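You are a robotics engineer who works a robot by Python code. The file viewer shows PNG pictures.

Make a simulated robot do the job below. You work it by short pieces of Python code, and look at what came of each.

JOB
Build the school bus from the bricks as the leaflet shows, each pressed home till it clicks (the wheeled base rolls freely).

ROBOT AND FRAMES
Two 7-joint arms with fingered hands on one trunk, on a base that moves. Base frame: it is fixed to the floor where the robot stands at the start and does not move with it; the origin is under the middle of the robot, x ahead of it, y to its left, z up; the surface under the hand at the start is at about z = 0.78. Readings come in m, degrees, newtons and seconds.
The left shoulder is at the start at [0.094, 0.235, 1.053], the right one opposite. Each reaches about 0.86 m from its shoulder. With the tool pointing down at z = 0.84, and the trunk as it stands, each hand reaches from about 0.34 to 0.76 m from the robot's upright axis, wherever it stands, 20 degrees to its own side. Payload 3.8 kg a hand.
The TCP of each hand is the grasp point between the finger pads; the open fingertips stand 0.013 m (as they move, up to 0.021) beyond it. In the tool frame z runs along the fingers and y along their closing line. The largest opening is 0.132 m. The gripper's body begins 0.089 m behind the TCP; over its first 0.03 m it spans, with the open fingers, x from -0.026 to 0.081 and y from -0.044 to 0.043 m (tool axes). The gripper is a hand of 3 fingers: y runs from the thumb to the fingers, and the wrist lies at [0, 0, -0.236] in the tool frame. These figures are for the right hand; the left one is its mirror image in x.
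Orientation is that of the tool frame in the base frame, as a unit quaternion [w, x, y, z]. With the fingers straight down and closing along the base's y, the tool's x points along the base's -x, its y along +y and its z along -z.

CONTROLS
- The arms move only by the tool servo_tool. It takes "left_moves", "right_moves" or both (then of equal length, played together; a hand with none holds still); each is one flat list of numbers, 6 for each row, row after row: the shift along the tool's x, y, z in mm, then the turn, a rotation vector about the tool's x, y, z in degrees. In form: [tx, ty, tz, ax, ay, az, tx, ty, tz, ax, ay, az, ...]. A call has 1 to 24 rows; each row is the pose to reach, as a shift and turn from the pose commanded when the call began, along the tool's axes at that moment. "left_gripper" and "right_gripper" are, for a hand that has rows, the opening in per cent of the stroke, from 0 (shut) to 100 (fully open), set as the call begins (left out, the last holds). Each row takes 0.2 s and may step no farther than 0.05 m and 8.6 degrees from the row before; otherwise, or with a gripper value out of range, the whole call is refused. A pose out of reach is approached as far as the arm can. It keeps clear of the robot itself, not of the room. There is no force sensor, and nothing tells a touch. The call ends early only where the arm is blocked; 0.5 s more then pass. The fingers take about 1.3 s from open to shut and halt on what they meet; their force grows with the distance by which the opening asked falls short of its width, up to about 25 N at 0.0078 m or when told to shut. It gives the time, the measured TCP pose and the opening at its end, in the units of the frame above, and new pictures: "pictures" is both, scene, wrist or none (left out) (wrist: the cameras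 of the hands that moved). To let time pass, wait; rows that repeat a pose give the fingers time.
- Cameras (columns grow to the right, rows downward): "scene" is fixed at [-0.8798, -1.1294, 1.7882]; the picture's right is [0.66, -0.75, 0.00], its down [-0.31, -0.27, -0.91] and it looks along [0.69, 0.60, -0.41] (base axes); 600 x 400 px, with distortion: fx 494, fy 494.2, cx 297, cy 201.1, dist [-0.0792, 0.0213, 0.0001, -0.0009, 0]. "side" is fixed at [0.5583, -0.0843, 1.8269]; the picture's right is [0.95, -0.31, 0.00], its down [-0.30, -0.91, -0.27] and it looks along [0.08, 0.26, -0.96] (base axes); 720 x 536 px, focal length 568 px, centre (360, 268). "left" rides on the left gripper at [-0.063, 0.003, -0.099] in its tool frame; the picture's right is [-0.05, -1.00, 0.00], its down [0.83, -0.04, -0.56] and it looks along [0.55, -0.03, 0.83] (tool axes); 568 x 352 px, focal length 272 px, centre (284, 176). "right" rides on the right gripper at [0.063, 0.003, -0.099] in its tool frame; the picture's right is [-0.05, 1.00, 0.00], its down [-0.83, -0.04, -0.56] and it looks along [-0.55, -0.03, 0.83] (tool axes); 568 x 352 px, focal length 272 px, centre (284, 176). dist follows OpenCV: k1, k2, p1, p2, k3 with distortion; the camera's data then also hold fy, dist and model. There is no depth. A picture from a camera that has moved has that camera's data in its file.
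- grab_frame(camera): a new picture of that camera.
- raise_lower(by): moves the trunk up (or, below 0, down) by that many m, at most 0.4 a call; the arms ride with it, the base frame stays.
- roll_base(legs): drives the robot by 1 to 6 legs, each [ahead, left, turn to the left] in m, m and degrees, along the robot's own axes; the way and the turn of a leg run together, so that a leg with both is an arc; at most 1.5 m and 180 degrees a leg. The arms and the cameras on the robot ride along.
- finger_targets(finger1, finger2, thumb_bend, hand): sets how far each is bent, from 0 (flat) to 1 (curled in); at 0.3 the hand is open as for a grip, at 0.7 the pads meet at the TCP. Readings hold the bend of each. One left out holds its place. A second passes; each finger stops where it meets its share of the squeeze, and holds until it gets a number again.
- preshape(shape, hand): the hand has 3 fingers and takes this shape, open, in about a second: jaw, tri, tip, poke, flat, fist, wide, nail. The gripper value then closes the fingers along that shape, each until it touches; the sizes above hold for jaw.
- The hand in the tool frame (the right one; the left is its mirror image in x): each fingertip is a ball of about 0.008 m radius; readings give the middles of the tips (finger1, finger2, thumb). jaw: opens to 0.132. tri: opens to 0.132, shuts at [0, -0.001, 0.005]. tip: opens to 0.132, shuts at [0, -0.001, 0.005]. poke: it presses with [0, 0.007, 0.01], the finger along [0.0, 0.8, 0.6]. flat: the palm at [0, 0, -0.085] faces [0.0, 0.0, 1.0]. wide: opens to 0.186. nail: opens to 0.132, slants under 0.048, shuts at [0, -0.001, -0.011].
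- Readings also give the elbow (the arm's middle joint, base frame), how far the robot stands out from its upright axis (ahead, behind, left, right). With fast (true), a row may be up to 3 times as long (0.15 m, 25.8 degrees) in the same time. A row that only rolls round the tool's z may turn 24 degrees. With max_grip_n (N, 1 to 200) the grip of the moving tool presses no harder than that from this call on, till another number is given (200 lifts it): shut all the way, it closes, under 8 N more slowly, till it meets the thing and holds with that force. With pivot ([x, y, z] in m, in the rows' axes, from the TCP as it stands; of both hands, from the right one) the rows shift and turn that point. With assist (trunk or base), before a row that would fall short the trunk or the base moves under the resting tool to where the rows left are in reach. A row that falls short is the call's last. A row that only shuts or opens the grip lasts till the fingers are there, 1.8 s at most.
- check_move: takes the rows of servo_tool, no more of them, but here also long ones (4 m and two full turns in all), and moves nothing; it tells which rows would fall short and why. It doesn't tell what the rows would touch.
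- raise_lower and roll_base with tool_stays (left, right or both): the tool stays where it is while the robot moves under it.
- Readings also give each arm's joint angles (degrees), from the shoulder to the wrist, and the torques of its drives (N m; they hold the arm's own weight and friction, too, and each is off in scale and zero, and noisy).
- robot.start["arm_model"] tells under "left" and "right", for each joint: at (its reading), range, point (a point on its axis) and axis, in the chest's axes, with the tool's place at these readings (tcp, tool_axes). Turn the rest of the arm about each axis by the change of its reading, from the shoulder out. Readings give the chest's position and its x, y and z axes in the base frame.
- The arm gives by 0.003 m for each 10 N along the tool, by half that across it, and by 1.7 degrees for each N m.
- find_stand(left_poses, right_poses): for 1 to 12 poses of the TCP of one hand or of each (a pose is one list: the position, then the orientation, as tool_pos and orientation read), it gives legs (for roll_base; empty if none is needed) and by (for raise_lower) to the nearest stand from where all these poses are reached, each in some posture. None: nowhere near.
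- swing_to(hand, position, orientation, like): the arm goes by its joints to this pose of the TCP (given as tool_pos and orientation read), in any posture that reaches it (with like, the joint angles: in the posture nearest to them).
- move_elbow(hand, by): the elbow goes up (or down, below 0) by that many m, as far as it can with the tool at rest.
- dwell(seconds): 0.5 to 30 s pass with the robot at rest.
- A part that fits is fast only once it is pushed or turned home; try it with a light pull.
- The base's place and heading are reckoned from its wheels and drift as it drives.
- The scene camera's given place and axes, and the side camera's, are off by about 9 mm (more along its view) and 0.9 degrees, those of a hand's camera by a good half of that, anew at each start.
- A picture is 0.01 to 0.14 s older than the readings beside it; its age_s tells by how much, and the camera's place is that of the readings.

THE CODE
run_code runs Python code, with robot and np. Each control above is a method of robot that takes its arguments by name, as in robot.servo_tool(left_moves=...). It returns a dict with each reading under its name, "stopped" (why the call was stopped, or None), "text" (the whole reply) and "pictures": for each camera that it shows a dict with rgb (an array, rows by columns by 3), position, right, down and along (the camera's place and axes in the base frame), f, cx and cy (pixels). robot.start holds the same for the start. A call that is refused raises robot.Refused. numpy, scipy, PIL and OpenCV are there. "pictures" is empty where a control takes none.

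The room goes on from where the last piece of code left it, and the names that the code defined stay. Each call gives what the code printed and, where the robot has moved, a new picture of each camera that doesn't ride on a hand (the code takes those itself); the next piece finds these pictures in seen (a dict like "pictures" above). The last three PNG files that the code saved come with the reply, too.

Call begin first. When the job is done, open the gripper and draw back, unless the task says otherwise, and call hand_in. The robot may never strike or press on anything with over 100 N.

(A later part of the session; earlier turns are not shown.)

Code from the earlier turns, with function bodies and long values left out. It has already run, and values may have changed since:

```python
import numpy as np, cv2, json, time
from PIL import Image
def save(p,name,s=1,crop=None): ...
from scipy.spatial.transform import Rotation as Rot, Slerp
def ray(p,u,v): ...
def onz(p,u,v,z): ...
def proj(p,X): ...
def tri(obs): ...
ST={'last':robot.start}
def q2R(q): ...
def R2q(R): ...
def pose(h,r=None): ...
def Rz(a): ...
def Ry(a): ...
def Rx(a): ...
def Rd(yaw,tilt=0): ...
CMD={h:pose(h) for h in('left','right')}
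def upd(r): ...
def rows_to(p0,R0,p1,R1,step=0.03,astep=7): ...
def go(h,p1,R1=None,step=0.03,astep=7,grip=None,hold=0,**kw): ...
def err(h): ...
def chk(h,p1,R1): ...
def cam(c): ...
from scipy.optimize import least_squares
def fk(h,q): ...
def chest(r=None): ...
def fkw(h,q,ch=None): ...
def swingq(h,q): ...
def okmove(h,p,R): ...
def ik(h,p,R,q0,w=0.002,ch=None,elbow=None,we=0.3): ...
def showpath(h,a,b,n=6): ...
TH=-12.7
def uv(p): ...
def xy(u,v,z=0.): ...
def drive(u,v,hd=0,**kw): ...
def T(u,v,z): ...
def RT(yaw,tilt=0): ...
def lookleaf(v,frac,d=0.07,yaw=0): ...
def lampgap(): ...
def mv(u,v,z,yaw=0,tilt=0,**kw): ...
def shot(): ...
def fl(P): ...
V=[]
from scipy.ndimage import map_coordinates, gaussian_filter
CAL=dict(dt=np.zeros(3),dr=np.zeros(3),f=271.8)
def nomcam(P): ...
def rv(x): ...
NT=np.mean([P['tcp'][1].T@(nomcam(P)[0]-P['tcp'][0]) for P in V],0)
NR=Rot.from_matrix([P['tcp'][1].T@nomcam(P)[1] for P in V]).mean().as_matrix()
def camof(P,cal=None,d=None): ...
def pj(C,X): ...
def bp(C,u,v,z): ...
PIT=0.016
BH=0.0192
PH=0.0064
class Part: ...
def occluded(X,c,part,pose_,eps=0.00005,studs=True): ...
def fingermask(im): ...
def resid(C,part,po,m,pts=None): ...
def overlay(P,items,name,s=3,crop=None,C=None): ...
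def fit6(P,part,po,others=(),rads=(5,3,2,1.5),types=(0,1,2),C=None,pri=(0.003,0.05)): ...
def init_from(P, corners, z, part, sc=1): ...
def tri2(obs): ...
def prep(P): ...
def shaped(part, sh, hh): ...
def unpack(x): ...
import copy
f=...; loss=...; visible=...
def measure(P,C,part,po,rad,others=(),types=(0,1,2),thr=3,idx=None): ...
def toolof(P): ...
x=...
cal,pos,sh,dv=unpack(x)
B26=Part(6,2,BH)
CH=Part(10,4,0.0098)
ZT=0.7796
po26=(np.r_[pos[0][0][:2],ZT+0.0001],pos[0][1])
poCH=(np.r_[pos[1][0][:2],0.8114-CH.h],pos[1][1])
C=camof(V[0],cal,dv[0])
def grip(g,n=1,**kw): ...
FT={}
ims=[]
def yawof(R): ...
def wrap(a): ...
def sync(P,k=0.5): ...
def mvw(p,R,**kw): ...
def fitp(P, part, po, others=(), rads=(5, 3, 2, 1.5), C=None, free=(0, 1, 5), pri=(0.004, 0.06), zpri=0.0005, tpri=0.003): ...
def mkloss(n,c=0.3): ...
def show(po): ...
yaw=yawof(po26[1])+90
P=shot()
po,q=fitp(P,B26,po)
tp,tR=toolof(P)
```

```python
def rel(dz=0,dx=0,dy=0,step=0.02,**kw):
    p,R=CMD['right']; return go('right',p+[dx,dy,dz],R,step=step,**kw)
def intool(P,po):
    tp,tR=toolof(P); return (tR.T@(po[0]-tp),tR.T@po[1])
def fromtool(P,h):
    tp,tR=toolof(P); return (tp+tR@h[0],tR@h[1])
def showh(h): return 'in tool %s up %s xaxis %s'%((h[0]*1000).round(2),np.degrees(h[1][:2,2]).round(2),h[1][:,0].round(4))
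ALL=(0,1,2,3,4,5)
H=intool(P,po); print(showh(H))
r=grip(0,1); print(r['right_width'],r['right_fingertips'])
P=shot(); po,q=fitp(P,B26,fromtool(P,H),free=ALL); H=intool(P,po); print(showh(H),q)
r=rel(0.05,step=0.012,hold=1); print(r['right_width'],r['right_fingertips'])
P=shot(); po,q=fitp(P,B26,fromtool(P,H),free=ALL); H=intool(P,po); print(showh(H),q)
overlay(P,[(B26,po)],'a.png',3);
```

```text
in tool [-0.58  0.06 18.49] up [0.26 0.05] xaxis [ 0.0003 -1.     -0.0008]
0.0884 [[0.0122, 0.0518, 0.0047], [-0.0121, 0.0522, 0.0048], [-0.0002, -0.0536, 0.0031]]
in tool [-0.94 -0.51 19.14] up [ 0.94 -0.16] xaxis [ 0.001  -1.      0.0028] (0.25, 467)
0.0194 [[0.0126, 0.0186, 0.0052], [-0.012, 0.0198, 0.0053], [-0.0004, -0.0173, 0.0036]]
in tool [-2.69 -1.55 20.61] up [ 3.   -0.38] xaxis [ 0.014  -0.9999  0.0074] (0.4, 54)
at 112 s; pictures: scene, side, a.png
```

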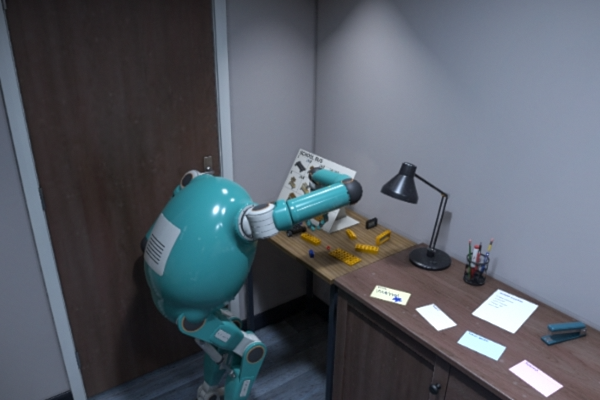

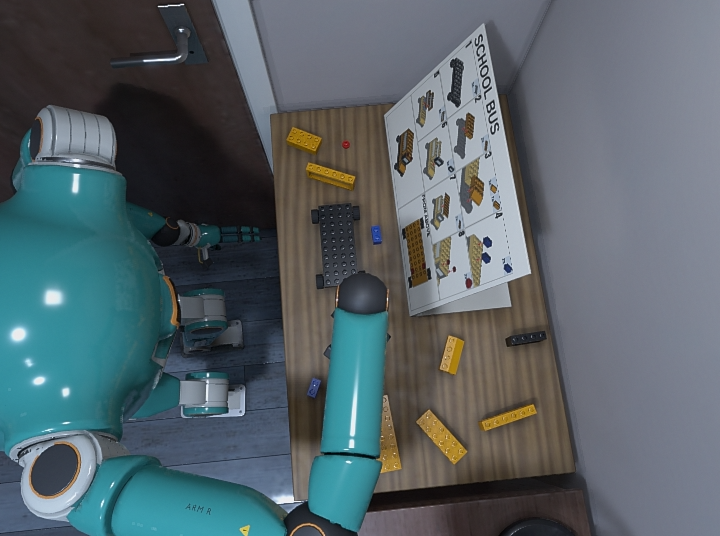

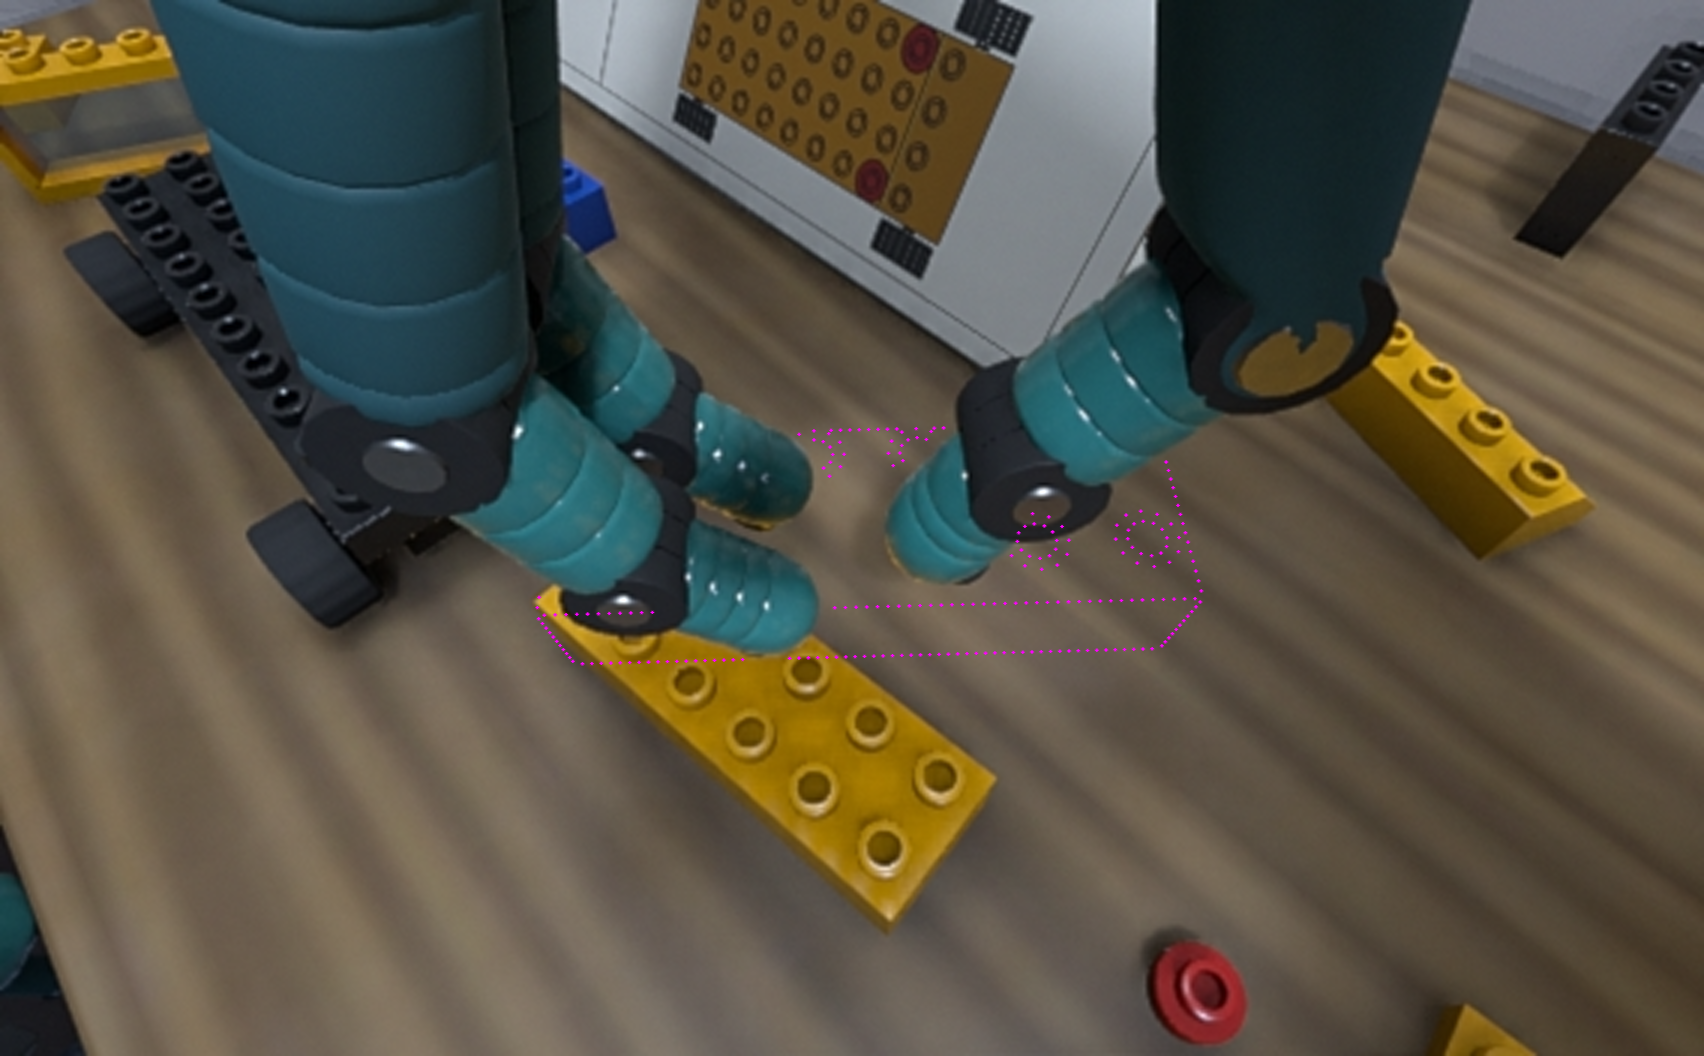

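```python
grip(100,1); rel(0.02,hold=1)
P=shot(); save(fl(P),'a.png',3)
C=camof(P)
```

```text
at 114 s; pictures: scene, side, a.png
```

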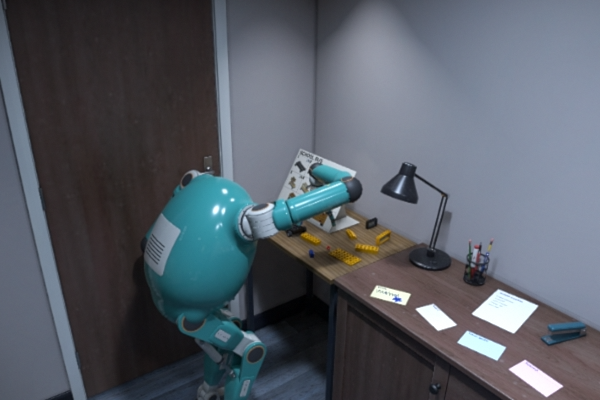

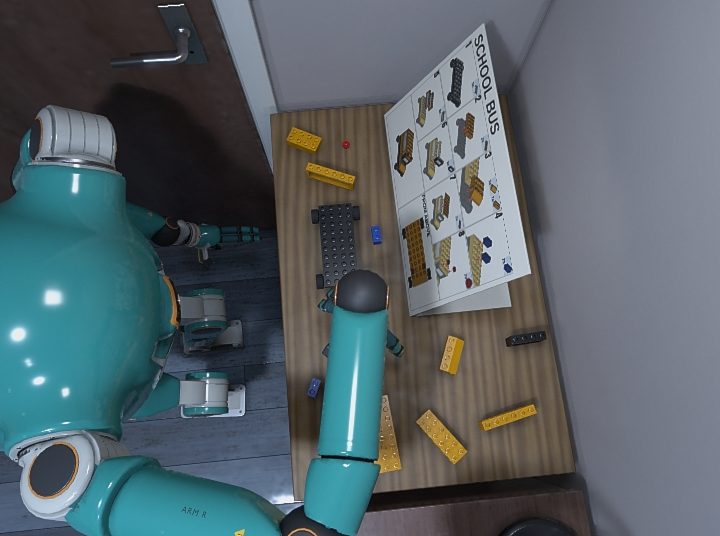

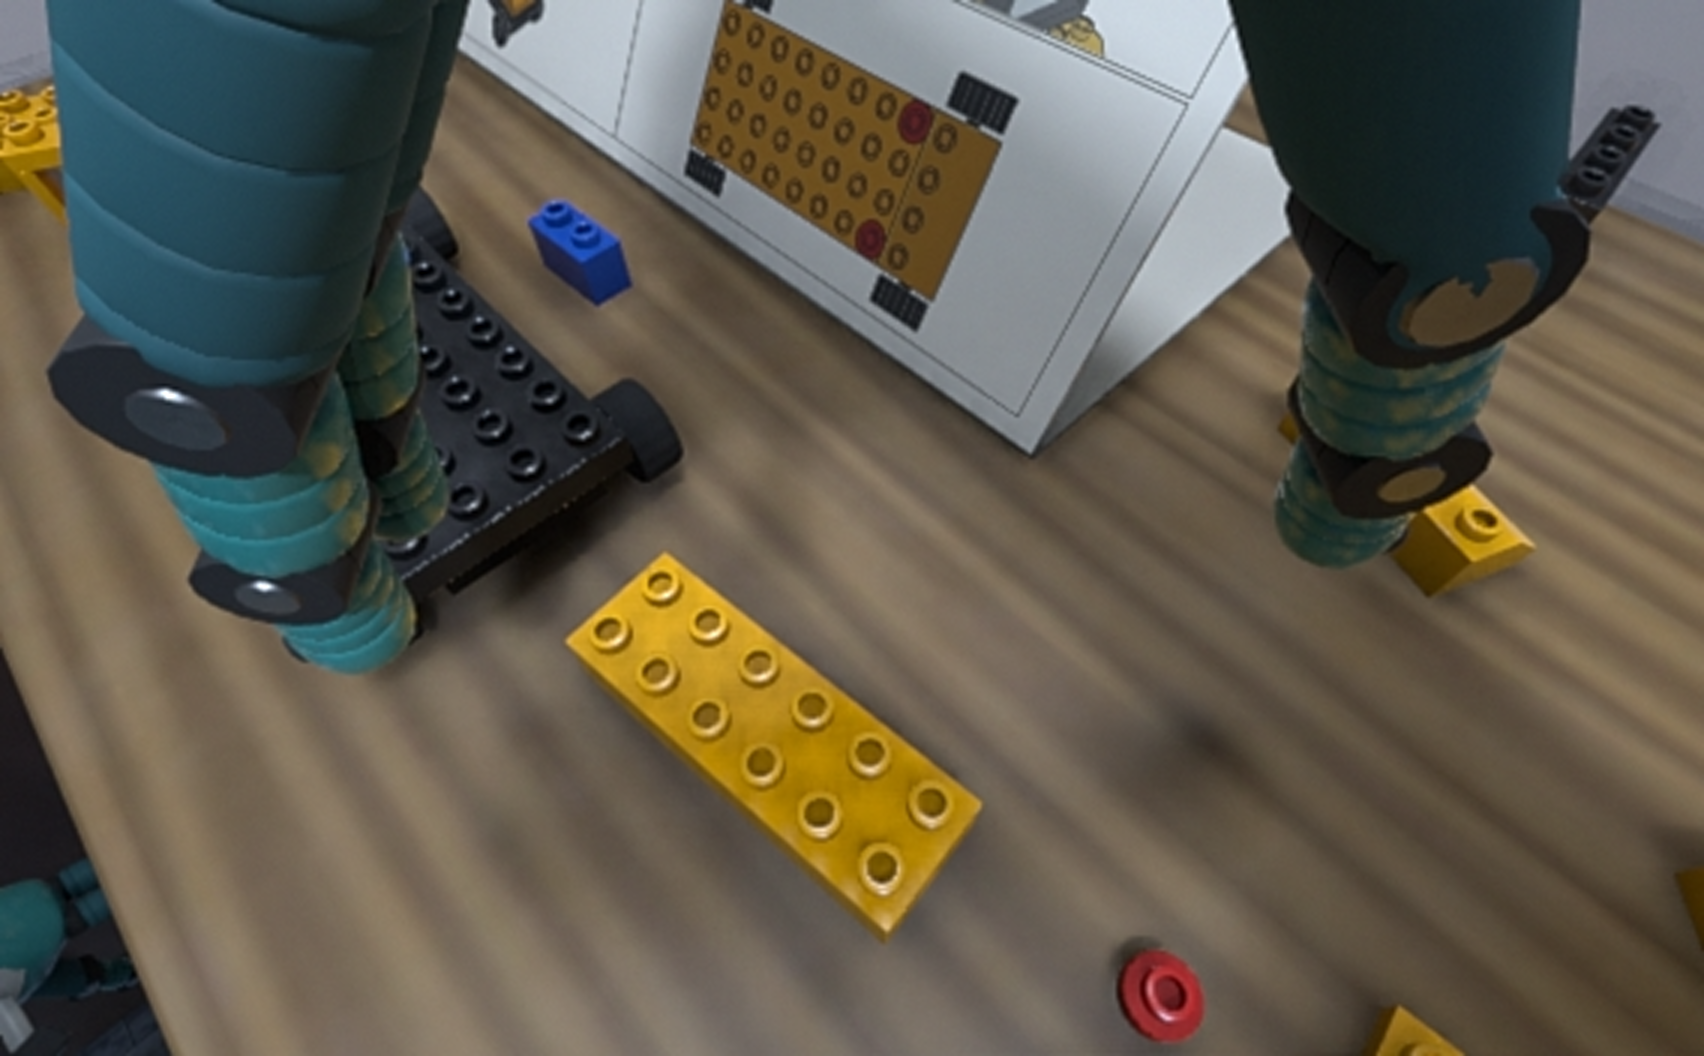

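```python
po=init_from(P,[(667,552),(983,803),(886,941),(567,640)],ZT+BH,B26,3); po,q=fitp(P,B26,po); print(show(po),q)
def toolyaw(po,axis,near):
    # base-frame tool yaw so that tool y runs along the part's axis (0:x,1:y); nearest to table-frame yaw 'near'
    a=yawof(po[1])+(90 if axis==0 else 0)
    return TH+near+((a-TH-near+90)%180-90)
def hover(part,po,axis,near,open_,h=0.055,off=(0,0)):
    y=toolyaw(po,axis,near); c=po[0]+po[1]@[off[0],off[1],0]
    mvw([c[0],c[1],po[0][2]+h],Rd(y),grip=open_,hold=2)
    P=shot();sync(P); po2,q=fitp(P,part,po); print('hover',show(po2),q,'lamp',lampgap(),ST['last']['right_joint angles']); return P,po2
def descend(part,po,axis,near,hc,off=(0,0),zb=None):
    # hc: height of the fingertip centres over the part's bottom
    zb=ZT if zb is None else zb
    y=toolyaw(po,axis,near); c=po[0]+po[1]@[off[0],off[1],0]
    mvw([c[0],c[1],zb+hc+0.0047],Rd(y),step=0.012,hold=2)
    P=shot(); po2,q=fitp(P,part,po); H=intool(P,po2); print('down',showh(H),q); return P,po2,H
def held(part,H,rads=(5,3,2,1.5)):
    P=shot(); po,q=fitp(P,part,fromtool(P,H),free=ALL,rads=rads); H=intool(P,po)
    print('t',ST['last']['time'],'w',ST['last']['right_width'],showh(H),q); return P,po,H
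P,po=hover(B26,po,1,90,38)
P,po,H=descend(B26,po,1,90,0.0125)
overlay(P,[(B26,po)],'a.png',3);
```

```text
uvz [566.7 209.  779.4] yaw -83.22 tilt [-0.18 -0.11] (0.17, 538)
hover uvz [567.2 208.9 779.4] yaw -83.28 tilt [-0.19 -0.16] (0.2, 479) lamp 0.047 [124.0, 48.9, -85.2, 107.7, 98.6, -81.0, -101.7]
down in tool [ 0.18  0.52 17.17] up [0.33 0.16] xaxis [ 1.     -0.0002  0.0058] (0.21, 474)
at 117 s; pictures: scene, side, a.png
```

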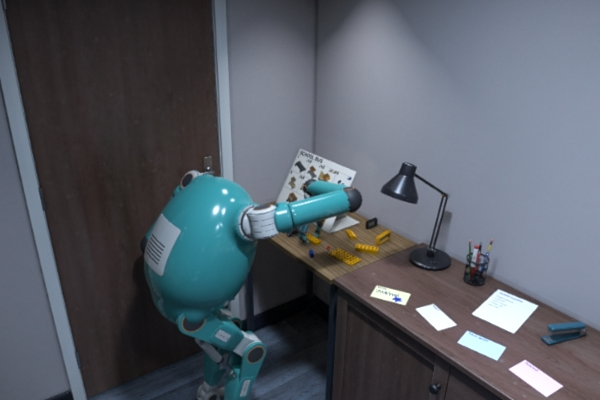

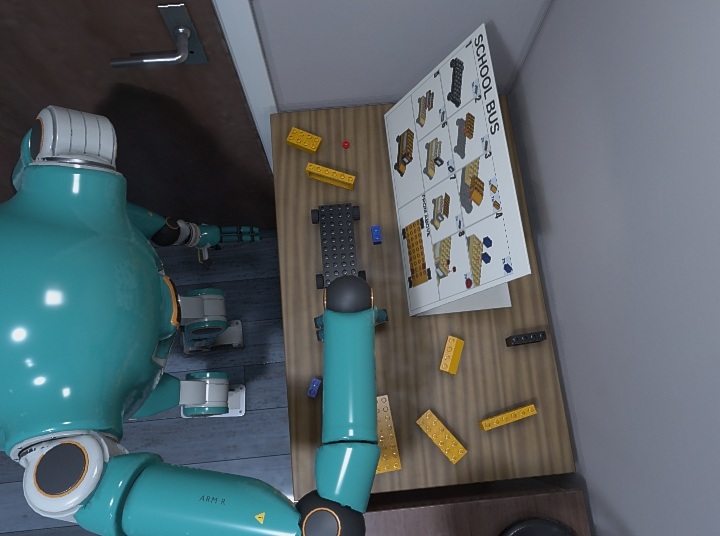

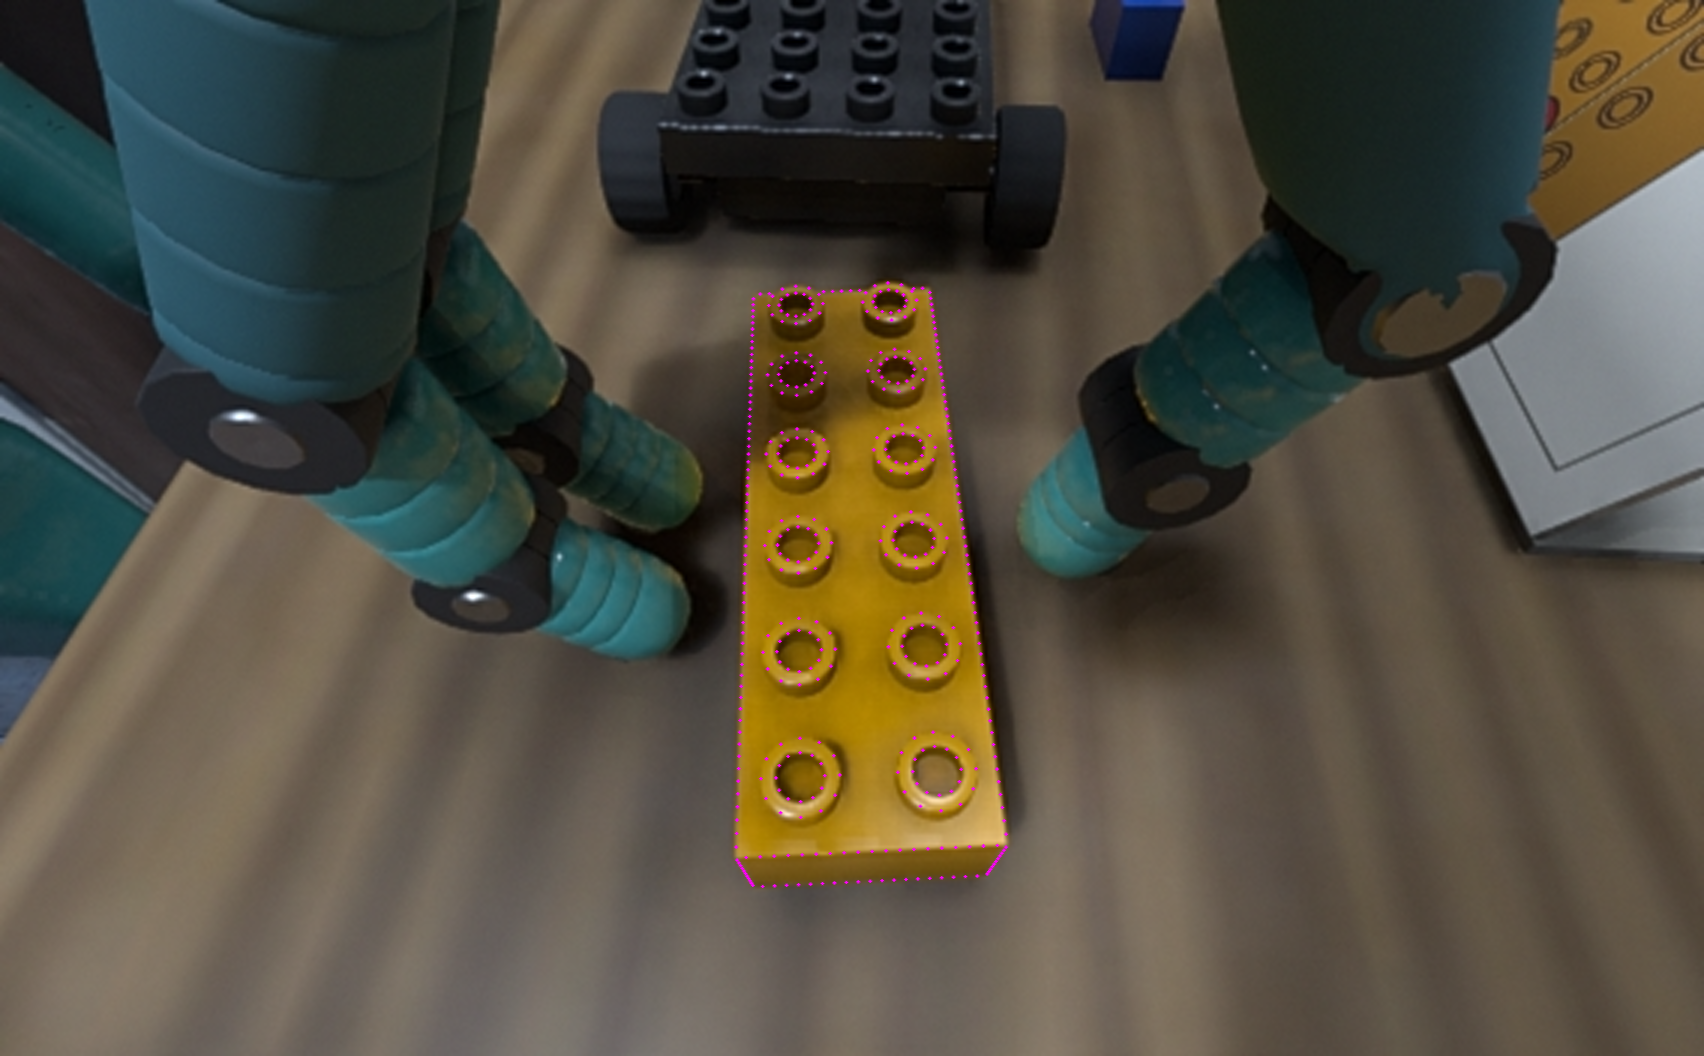

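```python
r=grip(0,2,max_grip_n=8); print(r['right_fingertips'])
P,po,H=held(B26,H)
r=rel(0.004,hold=1); P,po,H=held(B26,H)
for i in range(3):
    upd(robot.dwell(seconds=1.5)); P,po,H=held(B26,H)
print(ST['last']['right_fingertips'])
overlay(P,[(B26,po)],'a.png',4,(100,60,460,330));
```

```text
[[0.0121, 0.0223, 0.0053], [-0.0119, 0.0205, 0.0048], [-0.0004, -0.0234, 0.0034]]
t 118.9 w 0.0284 in tool [ 0.22 -0.62 17.37] up [0.38 0.54] xaxis [0.9995 0.0322 0.007 ] (0.22, 443)
t 119.5 w 0.0267 in tool [ 0.05 -1.3  17.62] up [1.33 0.79] xaxis [0.9993 0.0285 0.0237] (0.21, 440)
t 121.0 w 0.0267 in tool [ 0.02 -1.3  17.64] up [1.39 0.75] xaxis [0.9993 0.0283 0.0245] (0.22, 438)
t 122.5 w 0.0267 in tool [ 0.03 -1.31 17.64] up [1.38 0.78] xaxis [0.9993 0.0283 0.0244] (0.22, 438)
t 124.0 w 0.0267 in tool [ 0.   -1.3  17.66] up [1.39 0.75] xaxis [0.9993 0.0282 0.0247] (0.22, 439)
[[0.0122, 0.0212, 0.0047], [-0.0119, 0.0202, 0.0048], [-0.0001, -0.0242, 0.0047]]
at 124 s; pictures: scene, side, a.png
```

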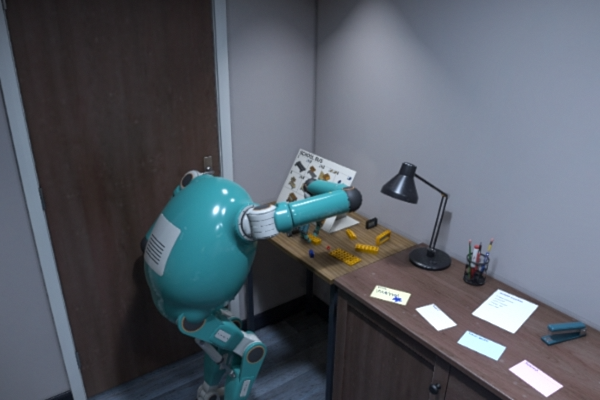

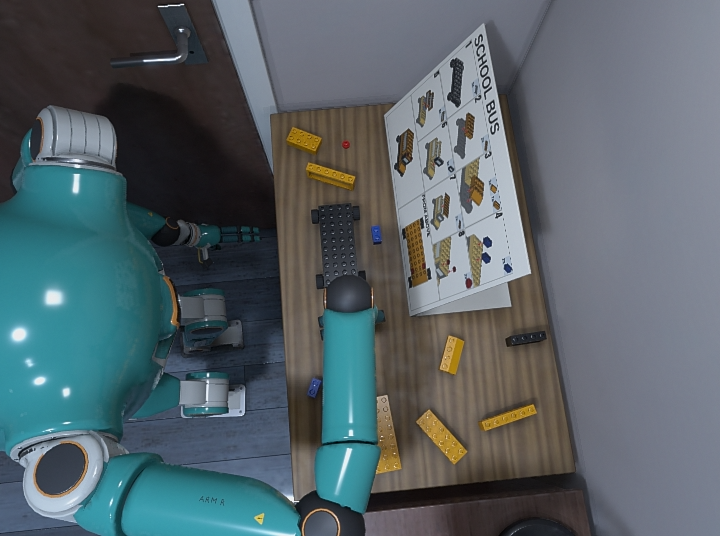

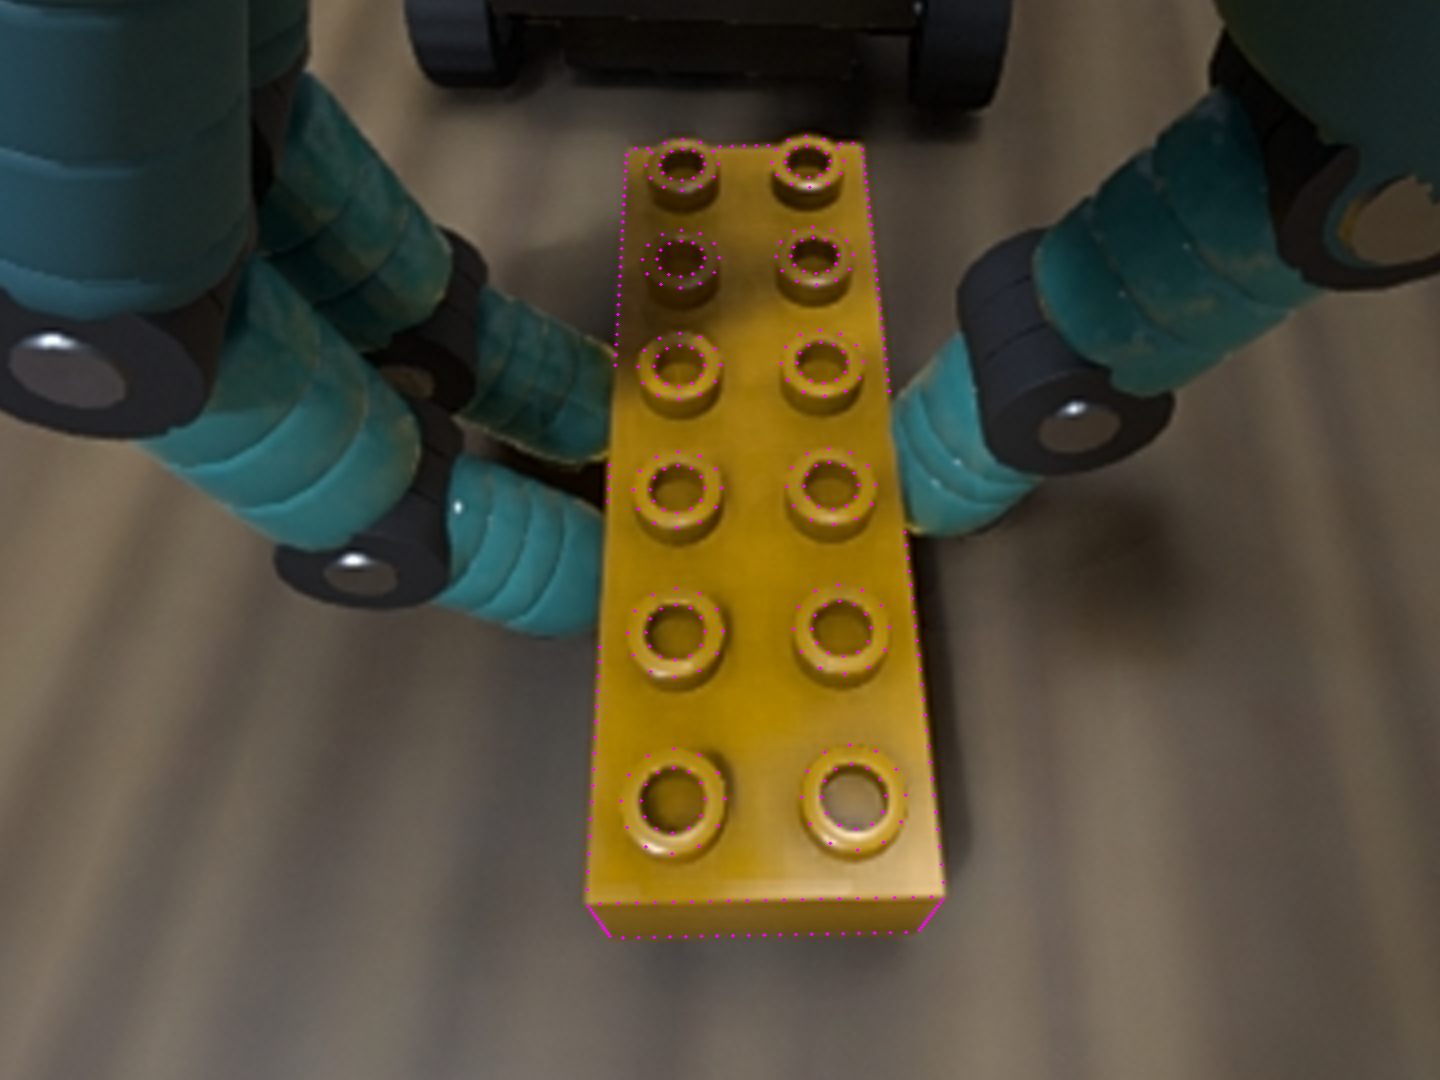

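```python
class Asm:
    def __init__(s,items): s.items=list(items); s.build()
    def build(s):
        s.pts=np.vstack([p.pts@po[1].T+po[0] for p,po in s.items]); s.tan=np.vstack([p.tan@po[1].T for p,po in s.items]); s.typ=np.concatenate([p.typ for p,po in s.items]); s.h=max(po[0][2]+p.h for p,po in s.items)
    def add(s,p,po): s.items.append((p,po)); s.build()
def comp(a,b): return (a[0]+a[1]@b[0],a[1]@b[1])
def inv(a): return (-a[1].T@a[0],a[1].T)
_occ=occluded
def occluded(X,c,part,po,eps=0.00005,studs=True):
    if hasattr(part,'items'):
        o=np.zeros(len(X),bool)
        for p,pp in part.items: o|=_occ(X,c,p,comp(po,pp),eps,studs)
        return o
    return _occ(X,c,part,po,eps,studs)
I3=np.eye(3)
BUS=Asm([(CH,(np.array([0,0,-CH.h]),I3))])   # bus frame: origin in the middle of the base's top face, x to the front
poB=(poCH[0]+[0,0,CH.h],poCH[1])
def slot(col,row,z,rot=0): return (np.array([(col-4.5)*PIT,(row-1.5)*PIT,z]),Rz(rot))
def aim(H,tgt,dz,poB_):
    lev=(poB_[0],Rz(yawof(poB_[1])))
    t=comp(lev,(tgt[0]+[0,0,dz],tgt[1])); return comp(t,inv(H))
def look(part,H,tgt,rads=(4,3,2,1.5)):
    global poB
    P=shot(); h0=fromtool(P,H)
    po,q1=fitp(P,part,h0,others=[(BUS,poB)],free=ALL,rads=rads)
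    b0=(np.r_[poB[0][:2],0.8114],Rz(yawof(poB[1])))
    poB,q2=fitp(P,BUS,b0,others=[(part,po)],rads=rads,zpri=0.0003,tpri=0.0008)
    e=comp(inv(comp(poB,(tgt[0],I3))),(po[0],po[1]@tgt[1].T)); H=intool(P,po)
    print('err mm',(e[0]*1000).round(2),'rot',Rot.from_matrix(e[1]).as_rotvec(degrees=True).round(2),q1,q2,'| bus',show(poB),'| hand',(H[0]*1000).round(1),'dz %.1f'%((toolof(P)[0][2]-CMD['right'][0][2])*1000))
    return P,po,H,e
def correct(P,H,tgt,dz,**kw):
    # move by the measured difference, so that reading errors drop out
    tp,tR=toolof(P); p1,R1=aim(H,tgt,dz,poB); p0,R0=CMD['right']
    return go('right',p0+(p1-tp),R1@tR.T@R0,step=0.01,hold=2,**kw)
tgt=slot(2.5,2.5,0)
rel(0.06,step=0.02)
p,R=aim(H,tgt,0.03,poB); print(uv(p),yawof(R)); mvw(p,R,step=0.03,hold=2)
P,po,H,e=look(B26,H,tgt)
correct(P,H,tgt,0.009); P,po,H,e=look(B26,H,tgt)
overlay(P,[(B26,po),(BUS,poB)],'a.png',4,(100,40,500,352));
```

```text
[0.5701 0.3976 0.8591] -100.95804037493875
err mm [-0.51 -0.31 31.49] rot [-0.54 -2.56 -0.04] (0.23, 439) (0.25, 255) | bus uvz [554.7 365.2 811.1] yaw -90.11 tilt [-0. -0.] | hand [ 0.8 -0.8 16.9] dz 0.4
err mm [ 1.49 -0.54  8.74] rot [-0.28 -0.24 -0.07] (0.2, 435) (0.26, 230) | bus uvz [554.7 364.6 811.4] yaw -89.90 tilt [-0. -0.] | hand [ 0.8 -0.8 16.8] dz 0.3
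at 128 s; pictures: scene, side, a.png
```

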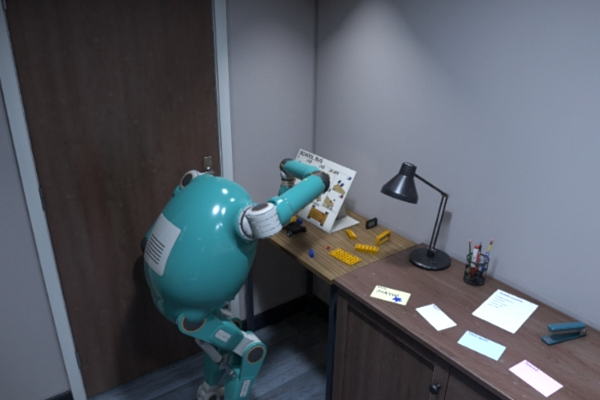

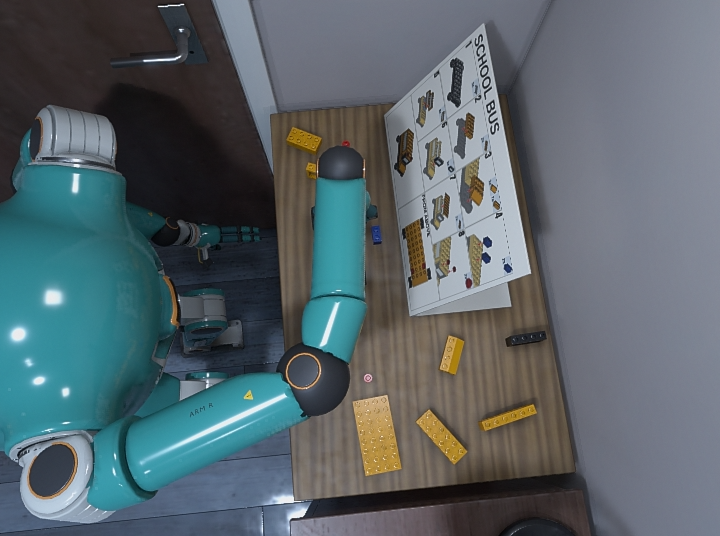

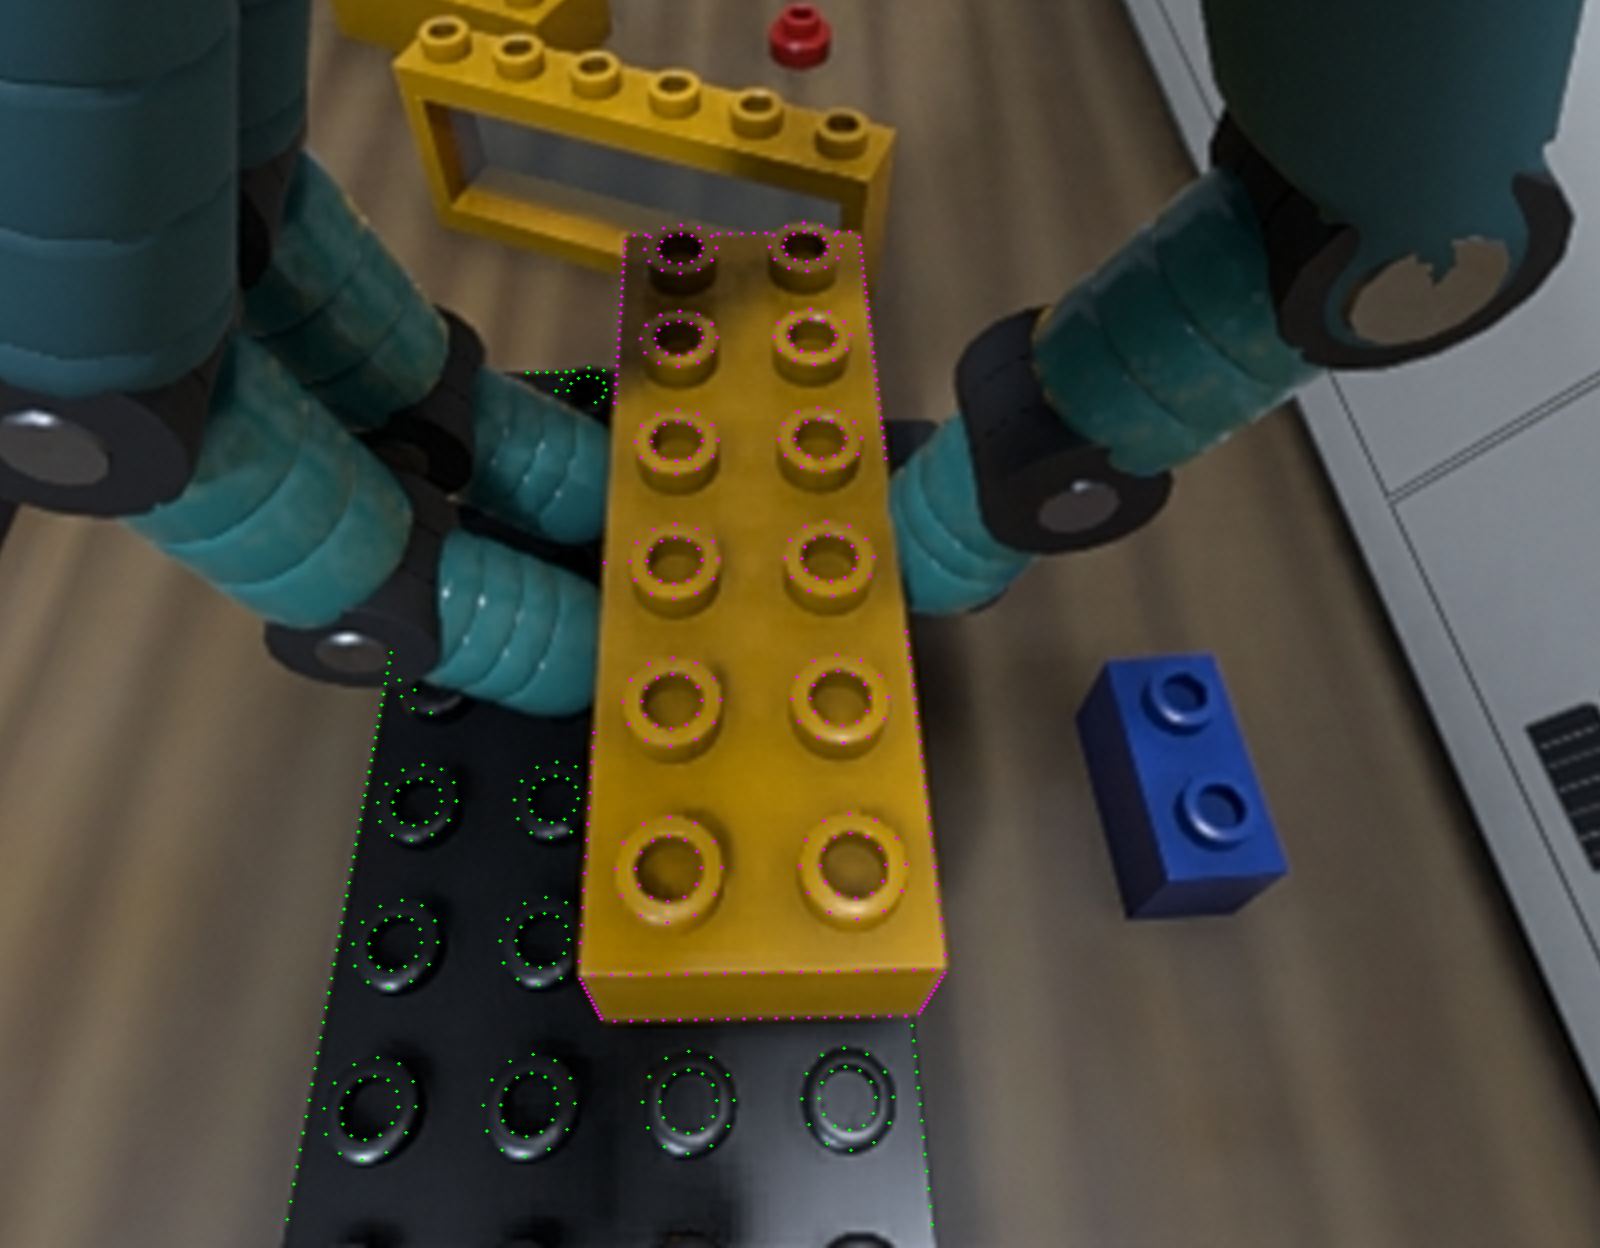

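```python
def overlay(P,items,name,s=3,crop=None,C=None,gam=1.0):
    prep(P); C=C or camof(P); im=(255*(P['im']/255.)**gam).astype(np.uint8); im=cv2.resize(im,None,fx=s,fy=s,interpolation=cv2.INTER_CUBIC)
    cols=[(255,0,255),(0,255,0),(255,60,60),(0,255,255),(255,255,255)]
    for k,(part,po) in enumerate(items):
        idx=visible(P,C,part,po,[o for j,o in enumerate(items) if j!=k]); q=pj(C,part.pts[idx]@po[1].T+po[0])
        for u,v in q: cv2.circle(im,(int(((u+.5)*s-.5)*16),int(((v+.5)*s-.5)*16)),20,cols[k%5],-1,cv2.LINE_AA,4)
    if crop: im=im[crop[1]*s:crop[3]*s,crop[0]*s:crop[2]*s]
    if name: Image.fromarray(im).save(name)
    return im
overlay(P,[(B26,po),(BUS,poB)],'a.png',8,(165,215,345,352),gam=0.5);
print(P['age_s'],P['tcp'][0],nomcam(P)[0]-nomcam(P)[1]@NR.T@NT,CMD['right'][0])
```

```text
0.035 [0.6426 0.2604 0.8365] [0.6424 0.2611 0.8374] [0.6435 0.2612 0.8366]
at 128 s; pictures: a.png
```

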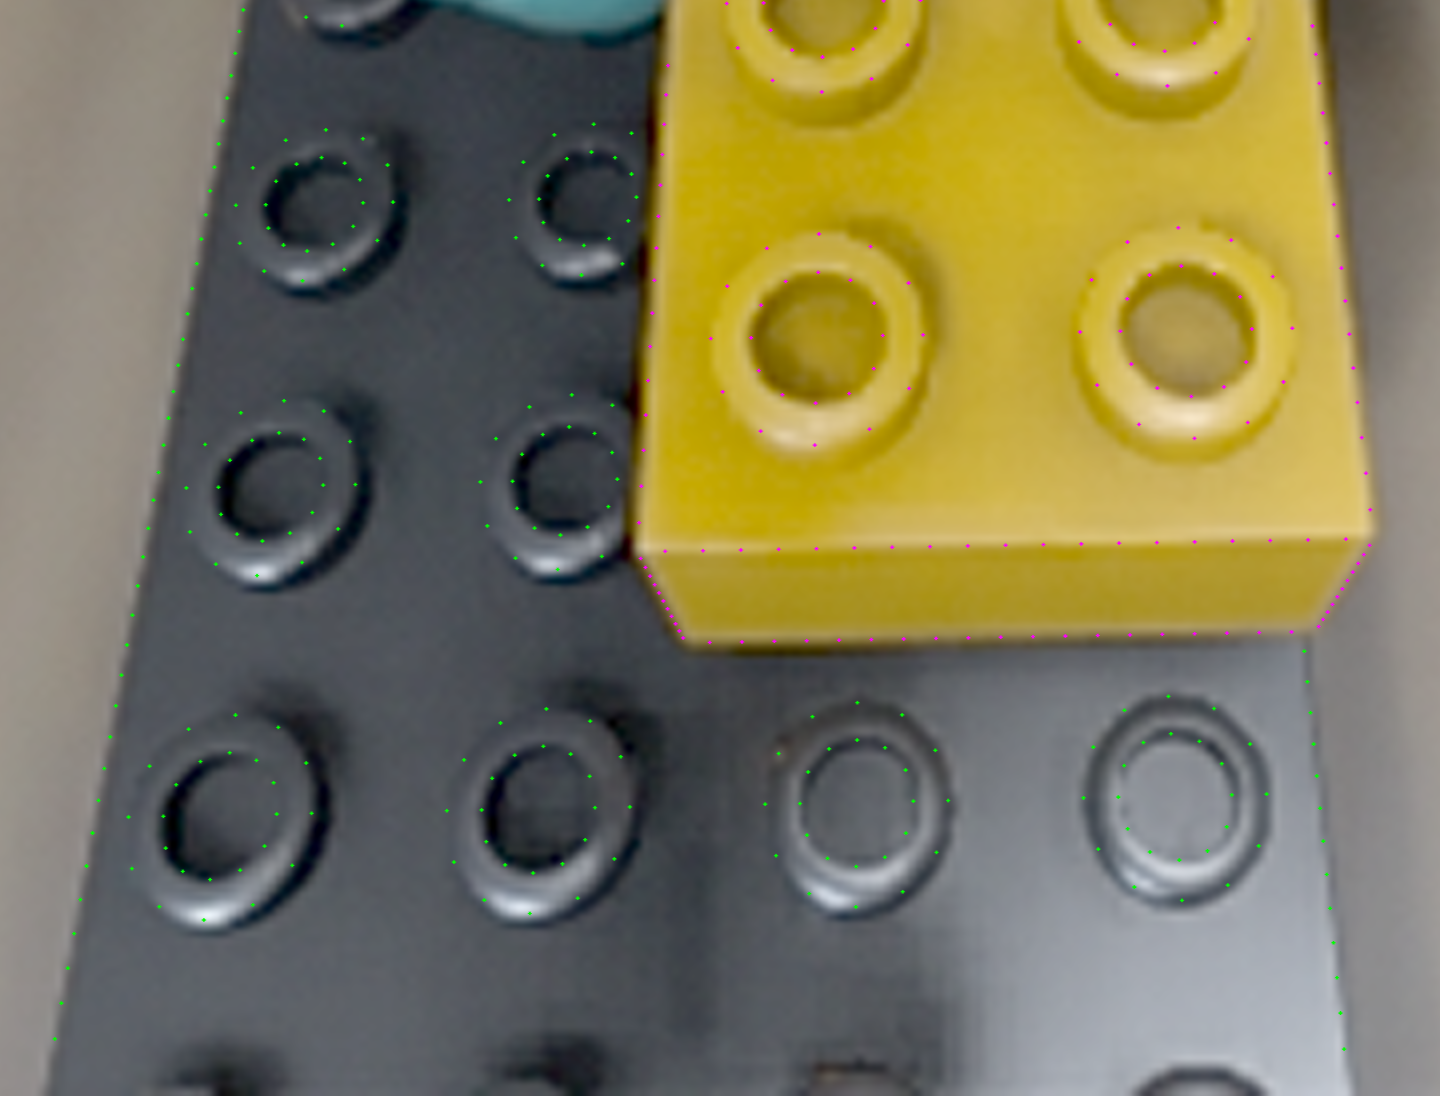

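```python
for dz in (0.008,0.007,0.0055):
    correct(P,H,tgt,dz); P,po,H,e=look(B26,H,tgt,rads=(3,2,1.5))
```

```text
err mm [-0.27  0.85  7.62] rot [ 0.12  0.26 -0.04] (0.2, 437) (0.24, 232) | bus uvz [555.  365.5 811.1] yaw -89.99 tilt [-0. -0.] | hand [ 0.8 -0.8 16.8] dz -0.3
err mm [-0.07 -0.01  7.81] rot [ 0.    0.23 -0.09] (0.21, 435) (0.25, 232) | bus uvz [554.9 364.4 811.6] yaw -89.90 tilt [ 0. -0.] | hand [ 0.8 -0.8 16.8] dz 1.0
err mm [-0.06 -0.17  4.71] rot [0.2  0.47 0.33] (0.21, 434) (0.26, 236) | bus uvz [555.3 364.7 811.2] yaw -90.05 tilt [-0. -0.] | hand [ 0.7 -0.9 16.9] dz -0.0
at 130 s; pictures: scene, side
```

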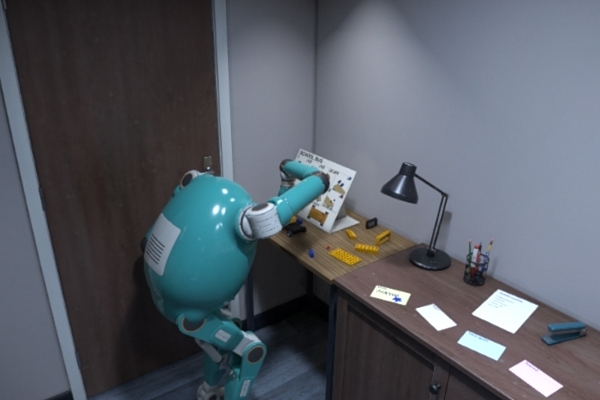

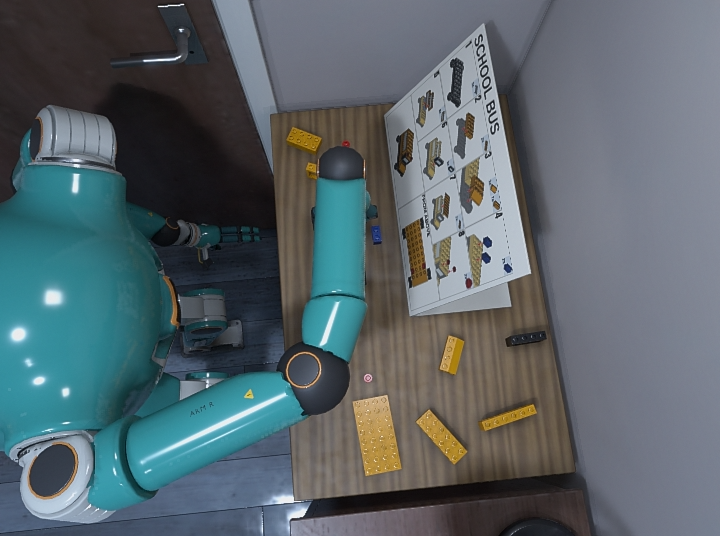

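```python
for i in range(4):
    r=rel(-0.0015,hold=1); P,po,H,e=look(B26,H,tgt,rads=(4,3,2,1.5)); print(r['right_joint torques'])
overlay(P,[(B26,po),(BUS,poB)],'a.png',4,(100,40,500,352),gam=0.7);
```

```text
err mm [-0.02  0.1   4.09] rot [ 0.31 -0.03  0.03] (0.22, 434) (0.26, 238) | bus uvz [554.1 365.8 811.4] yaw -89.77 tilt [-0.   -0.01] | hand [ 0.8 -1.  16.8] dz 0.9
[11.77, 4.22, 8.21, -0.93, 0.23, 0.04, -0.18]
err mm [-0.02  0.11  4.06] rot [ 0.36 -0.09  0.02] (0.21, 434) (0.27, 235) | bus uvz [554.1 365.8 811.3] yaw -89.76 tilt [-0. -0.] | hand [ 0.8 -1.  16.5] dz 1.9
[11.08, 3.88, 7.37, -0.77, 0.22, 0.03, -0.11]
err mm [0.05 0.17 4.17] rot [ 0.39 -0.08 -0.01] (0.21, 433) (0.27, 238) | bus uvz [554.2 366.  811.6] yaw -89.70 tilt [ 0. -0.] | hand [ 0.8 -0.9 16.2] dz 3.6
[10.53, 3.48, 6.43, -0.61, 0.17, 0.04, -0.13]
err mm [0.04 0.16 3.99] rot [ 0.54 -0.1  -0.01] (0.2, 429) (0.28, 236) | bus uvz [554.3 366.4 811.7] yaw -89.70 tilt [ 0.   -0.01] | hand [ 0.8 -0.9 15.9] dz 4.7
[9.57, 3.23, 5.47, -0.71, 0.1, 0.05, -0.14]
at 132 s; pictures: scene, side, a.png
```

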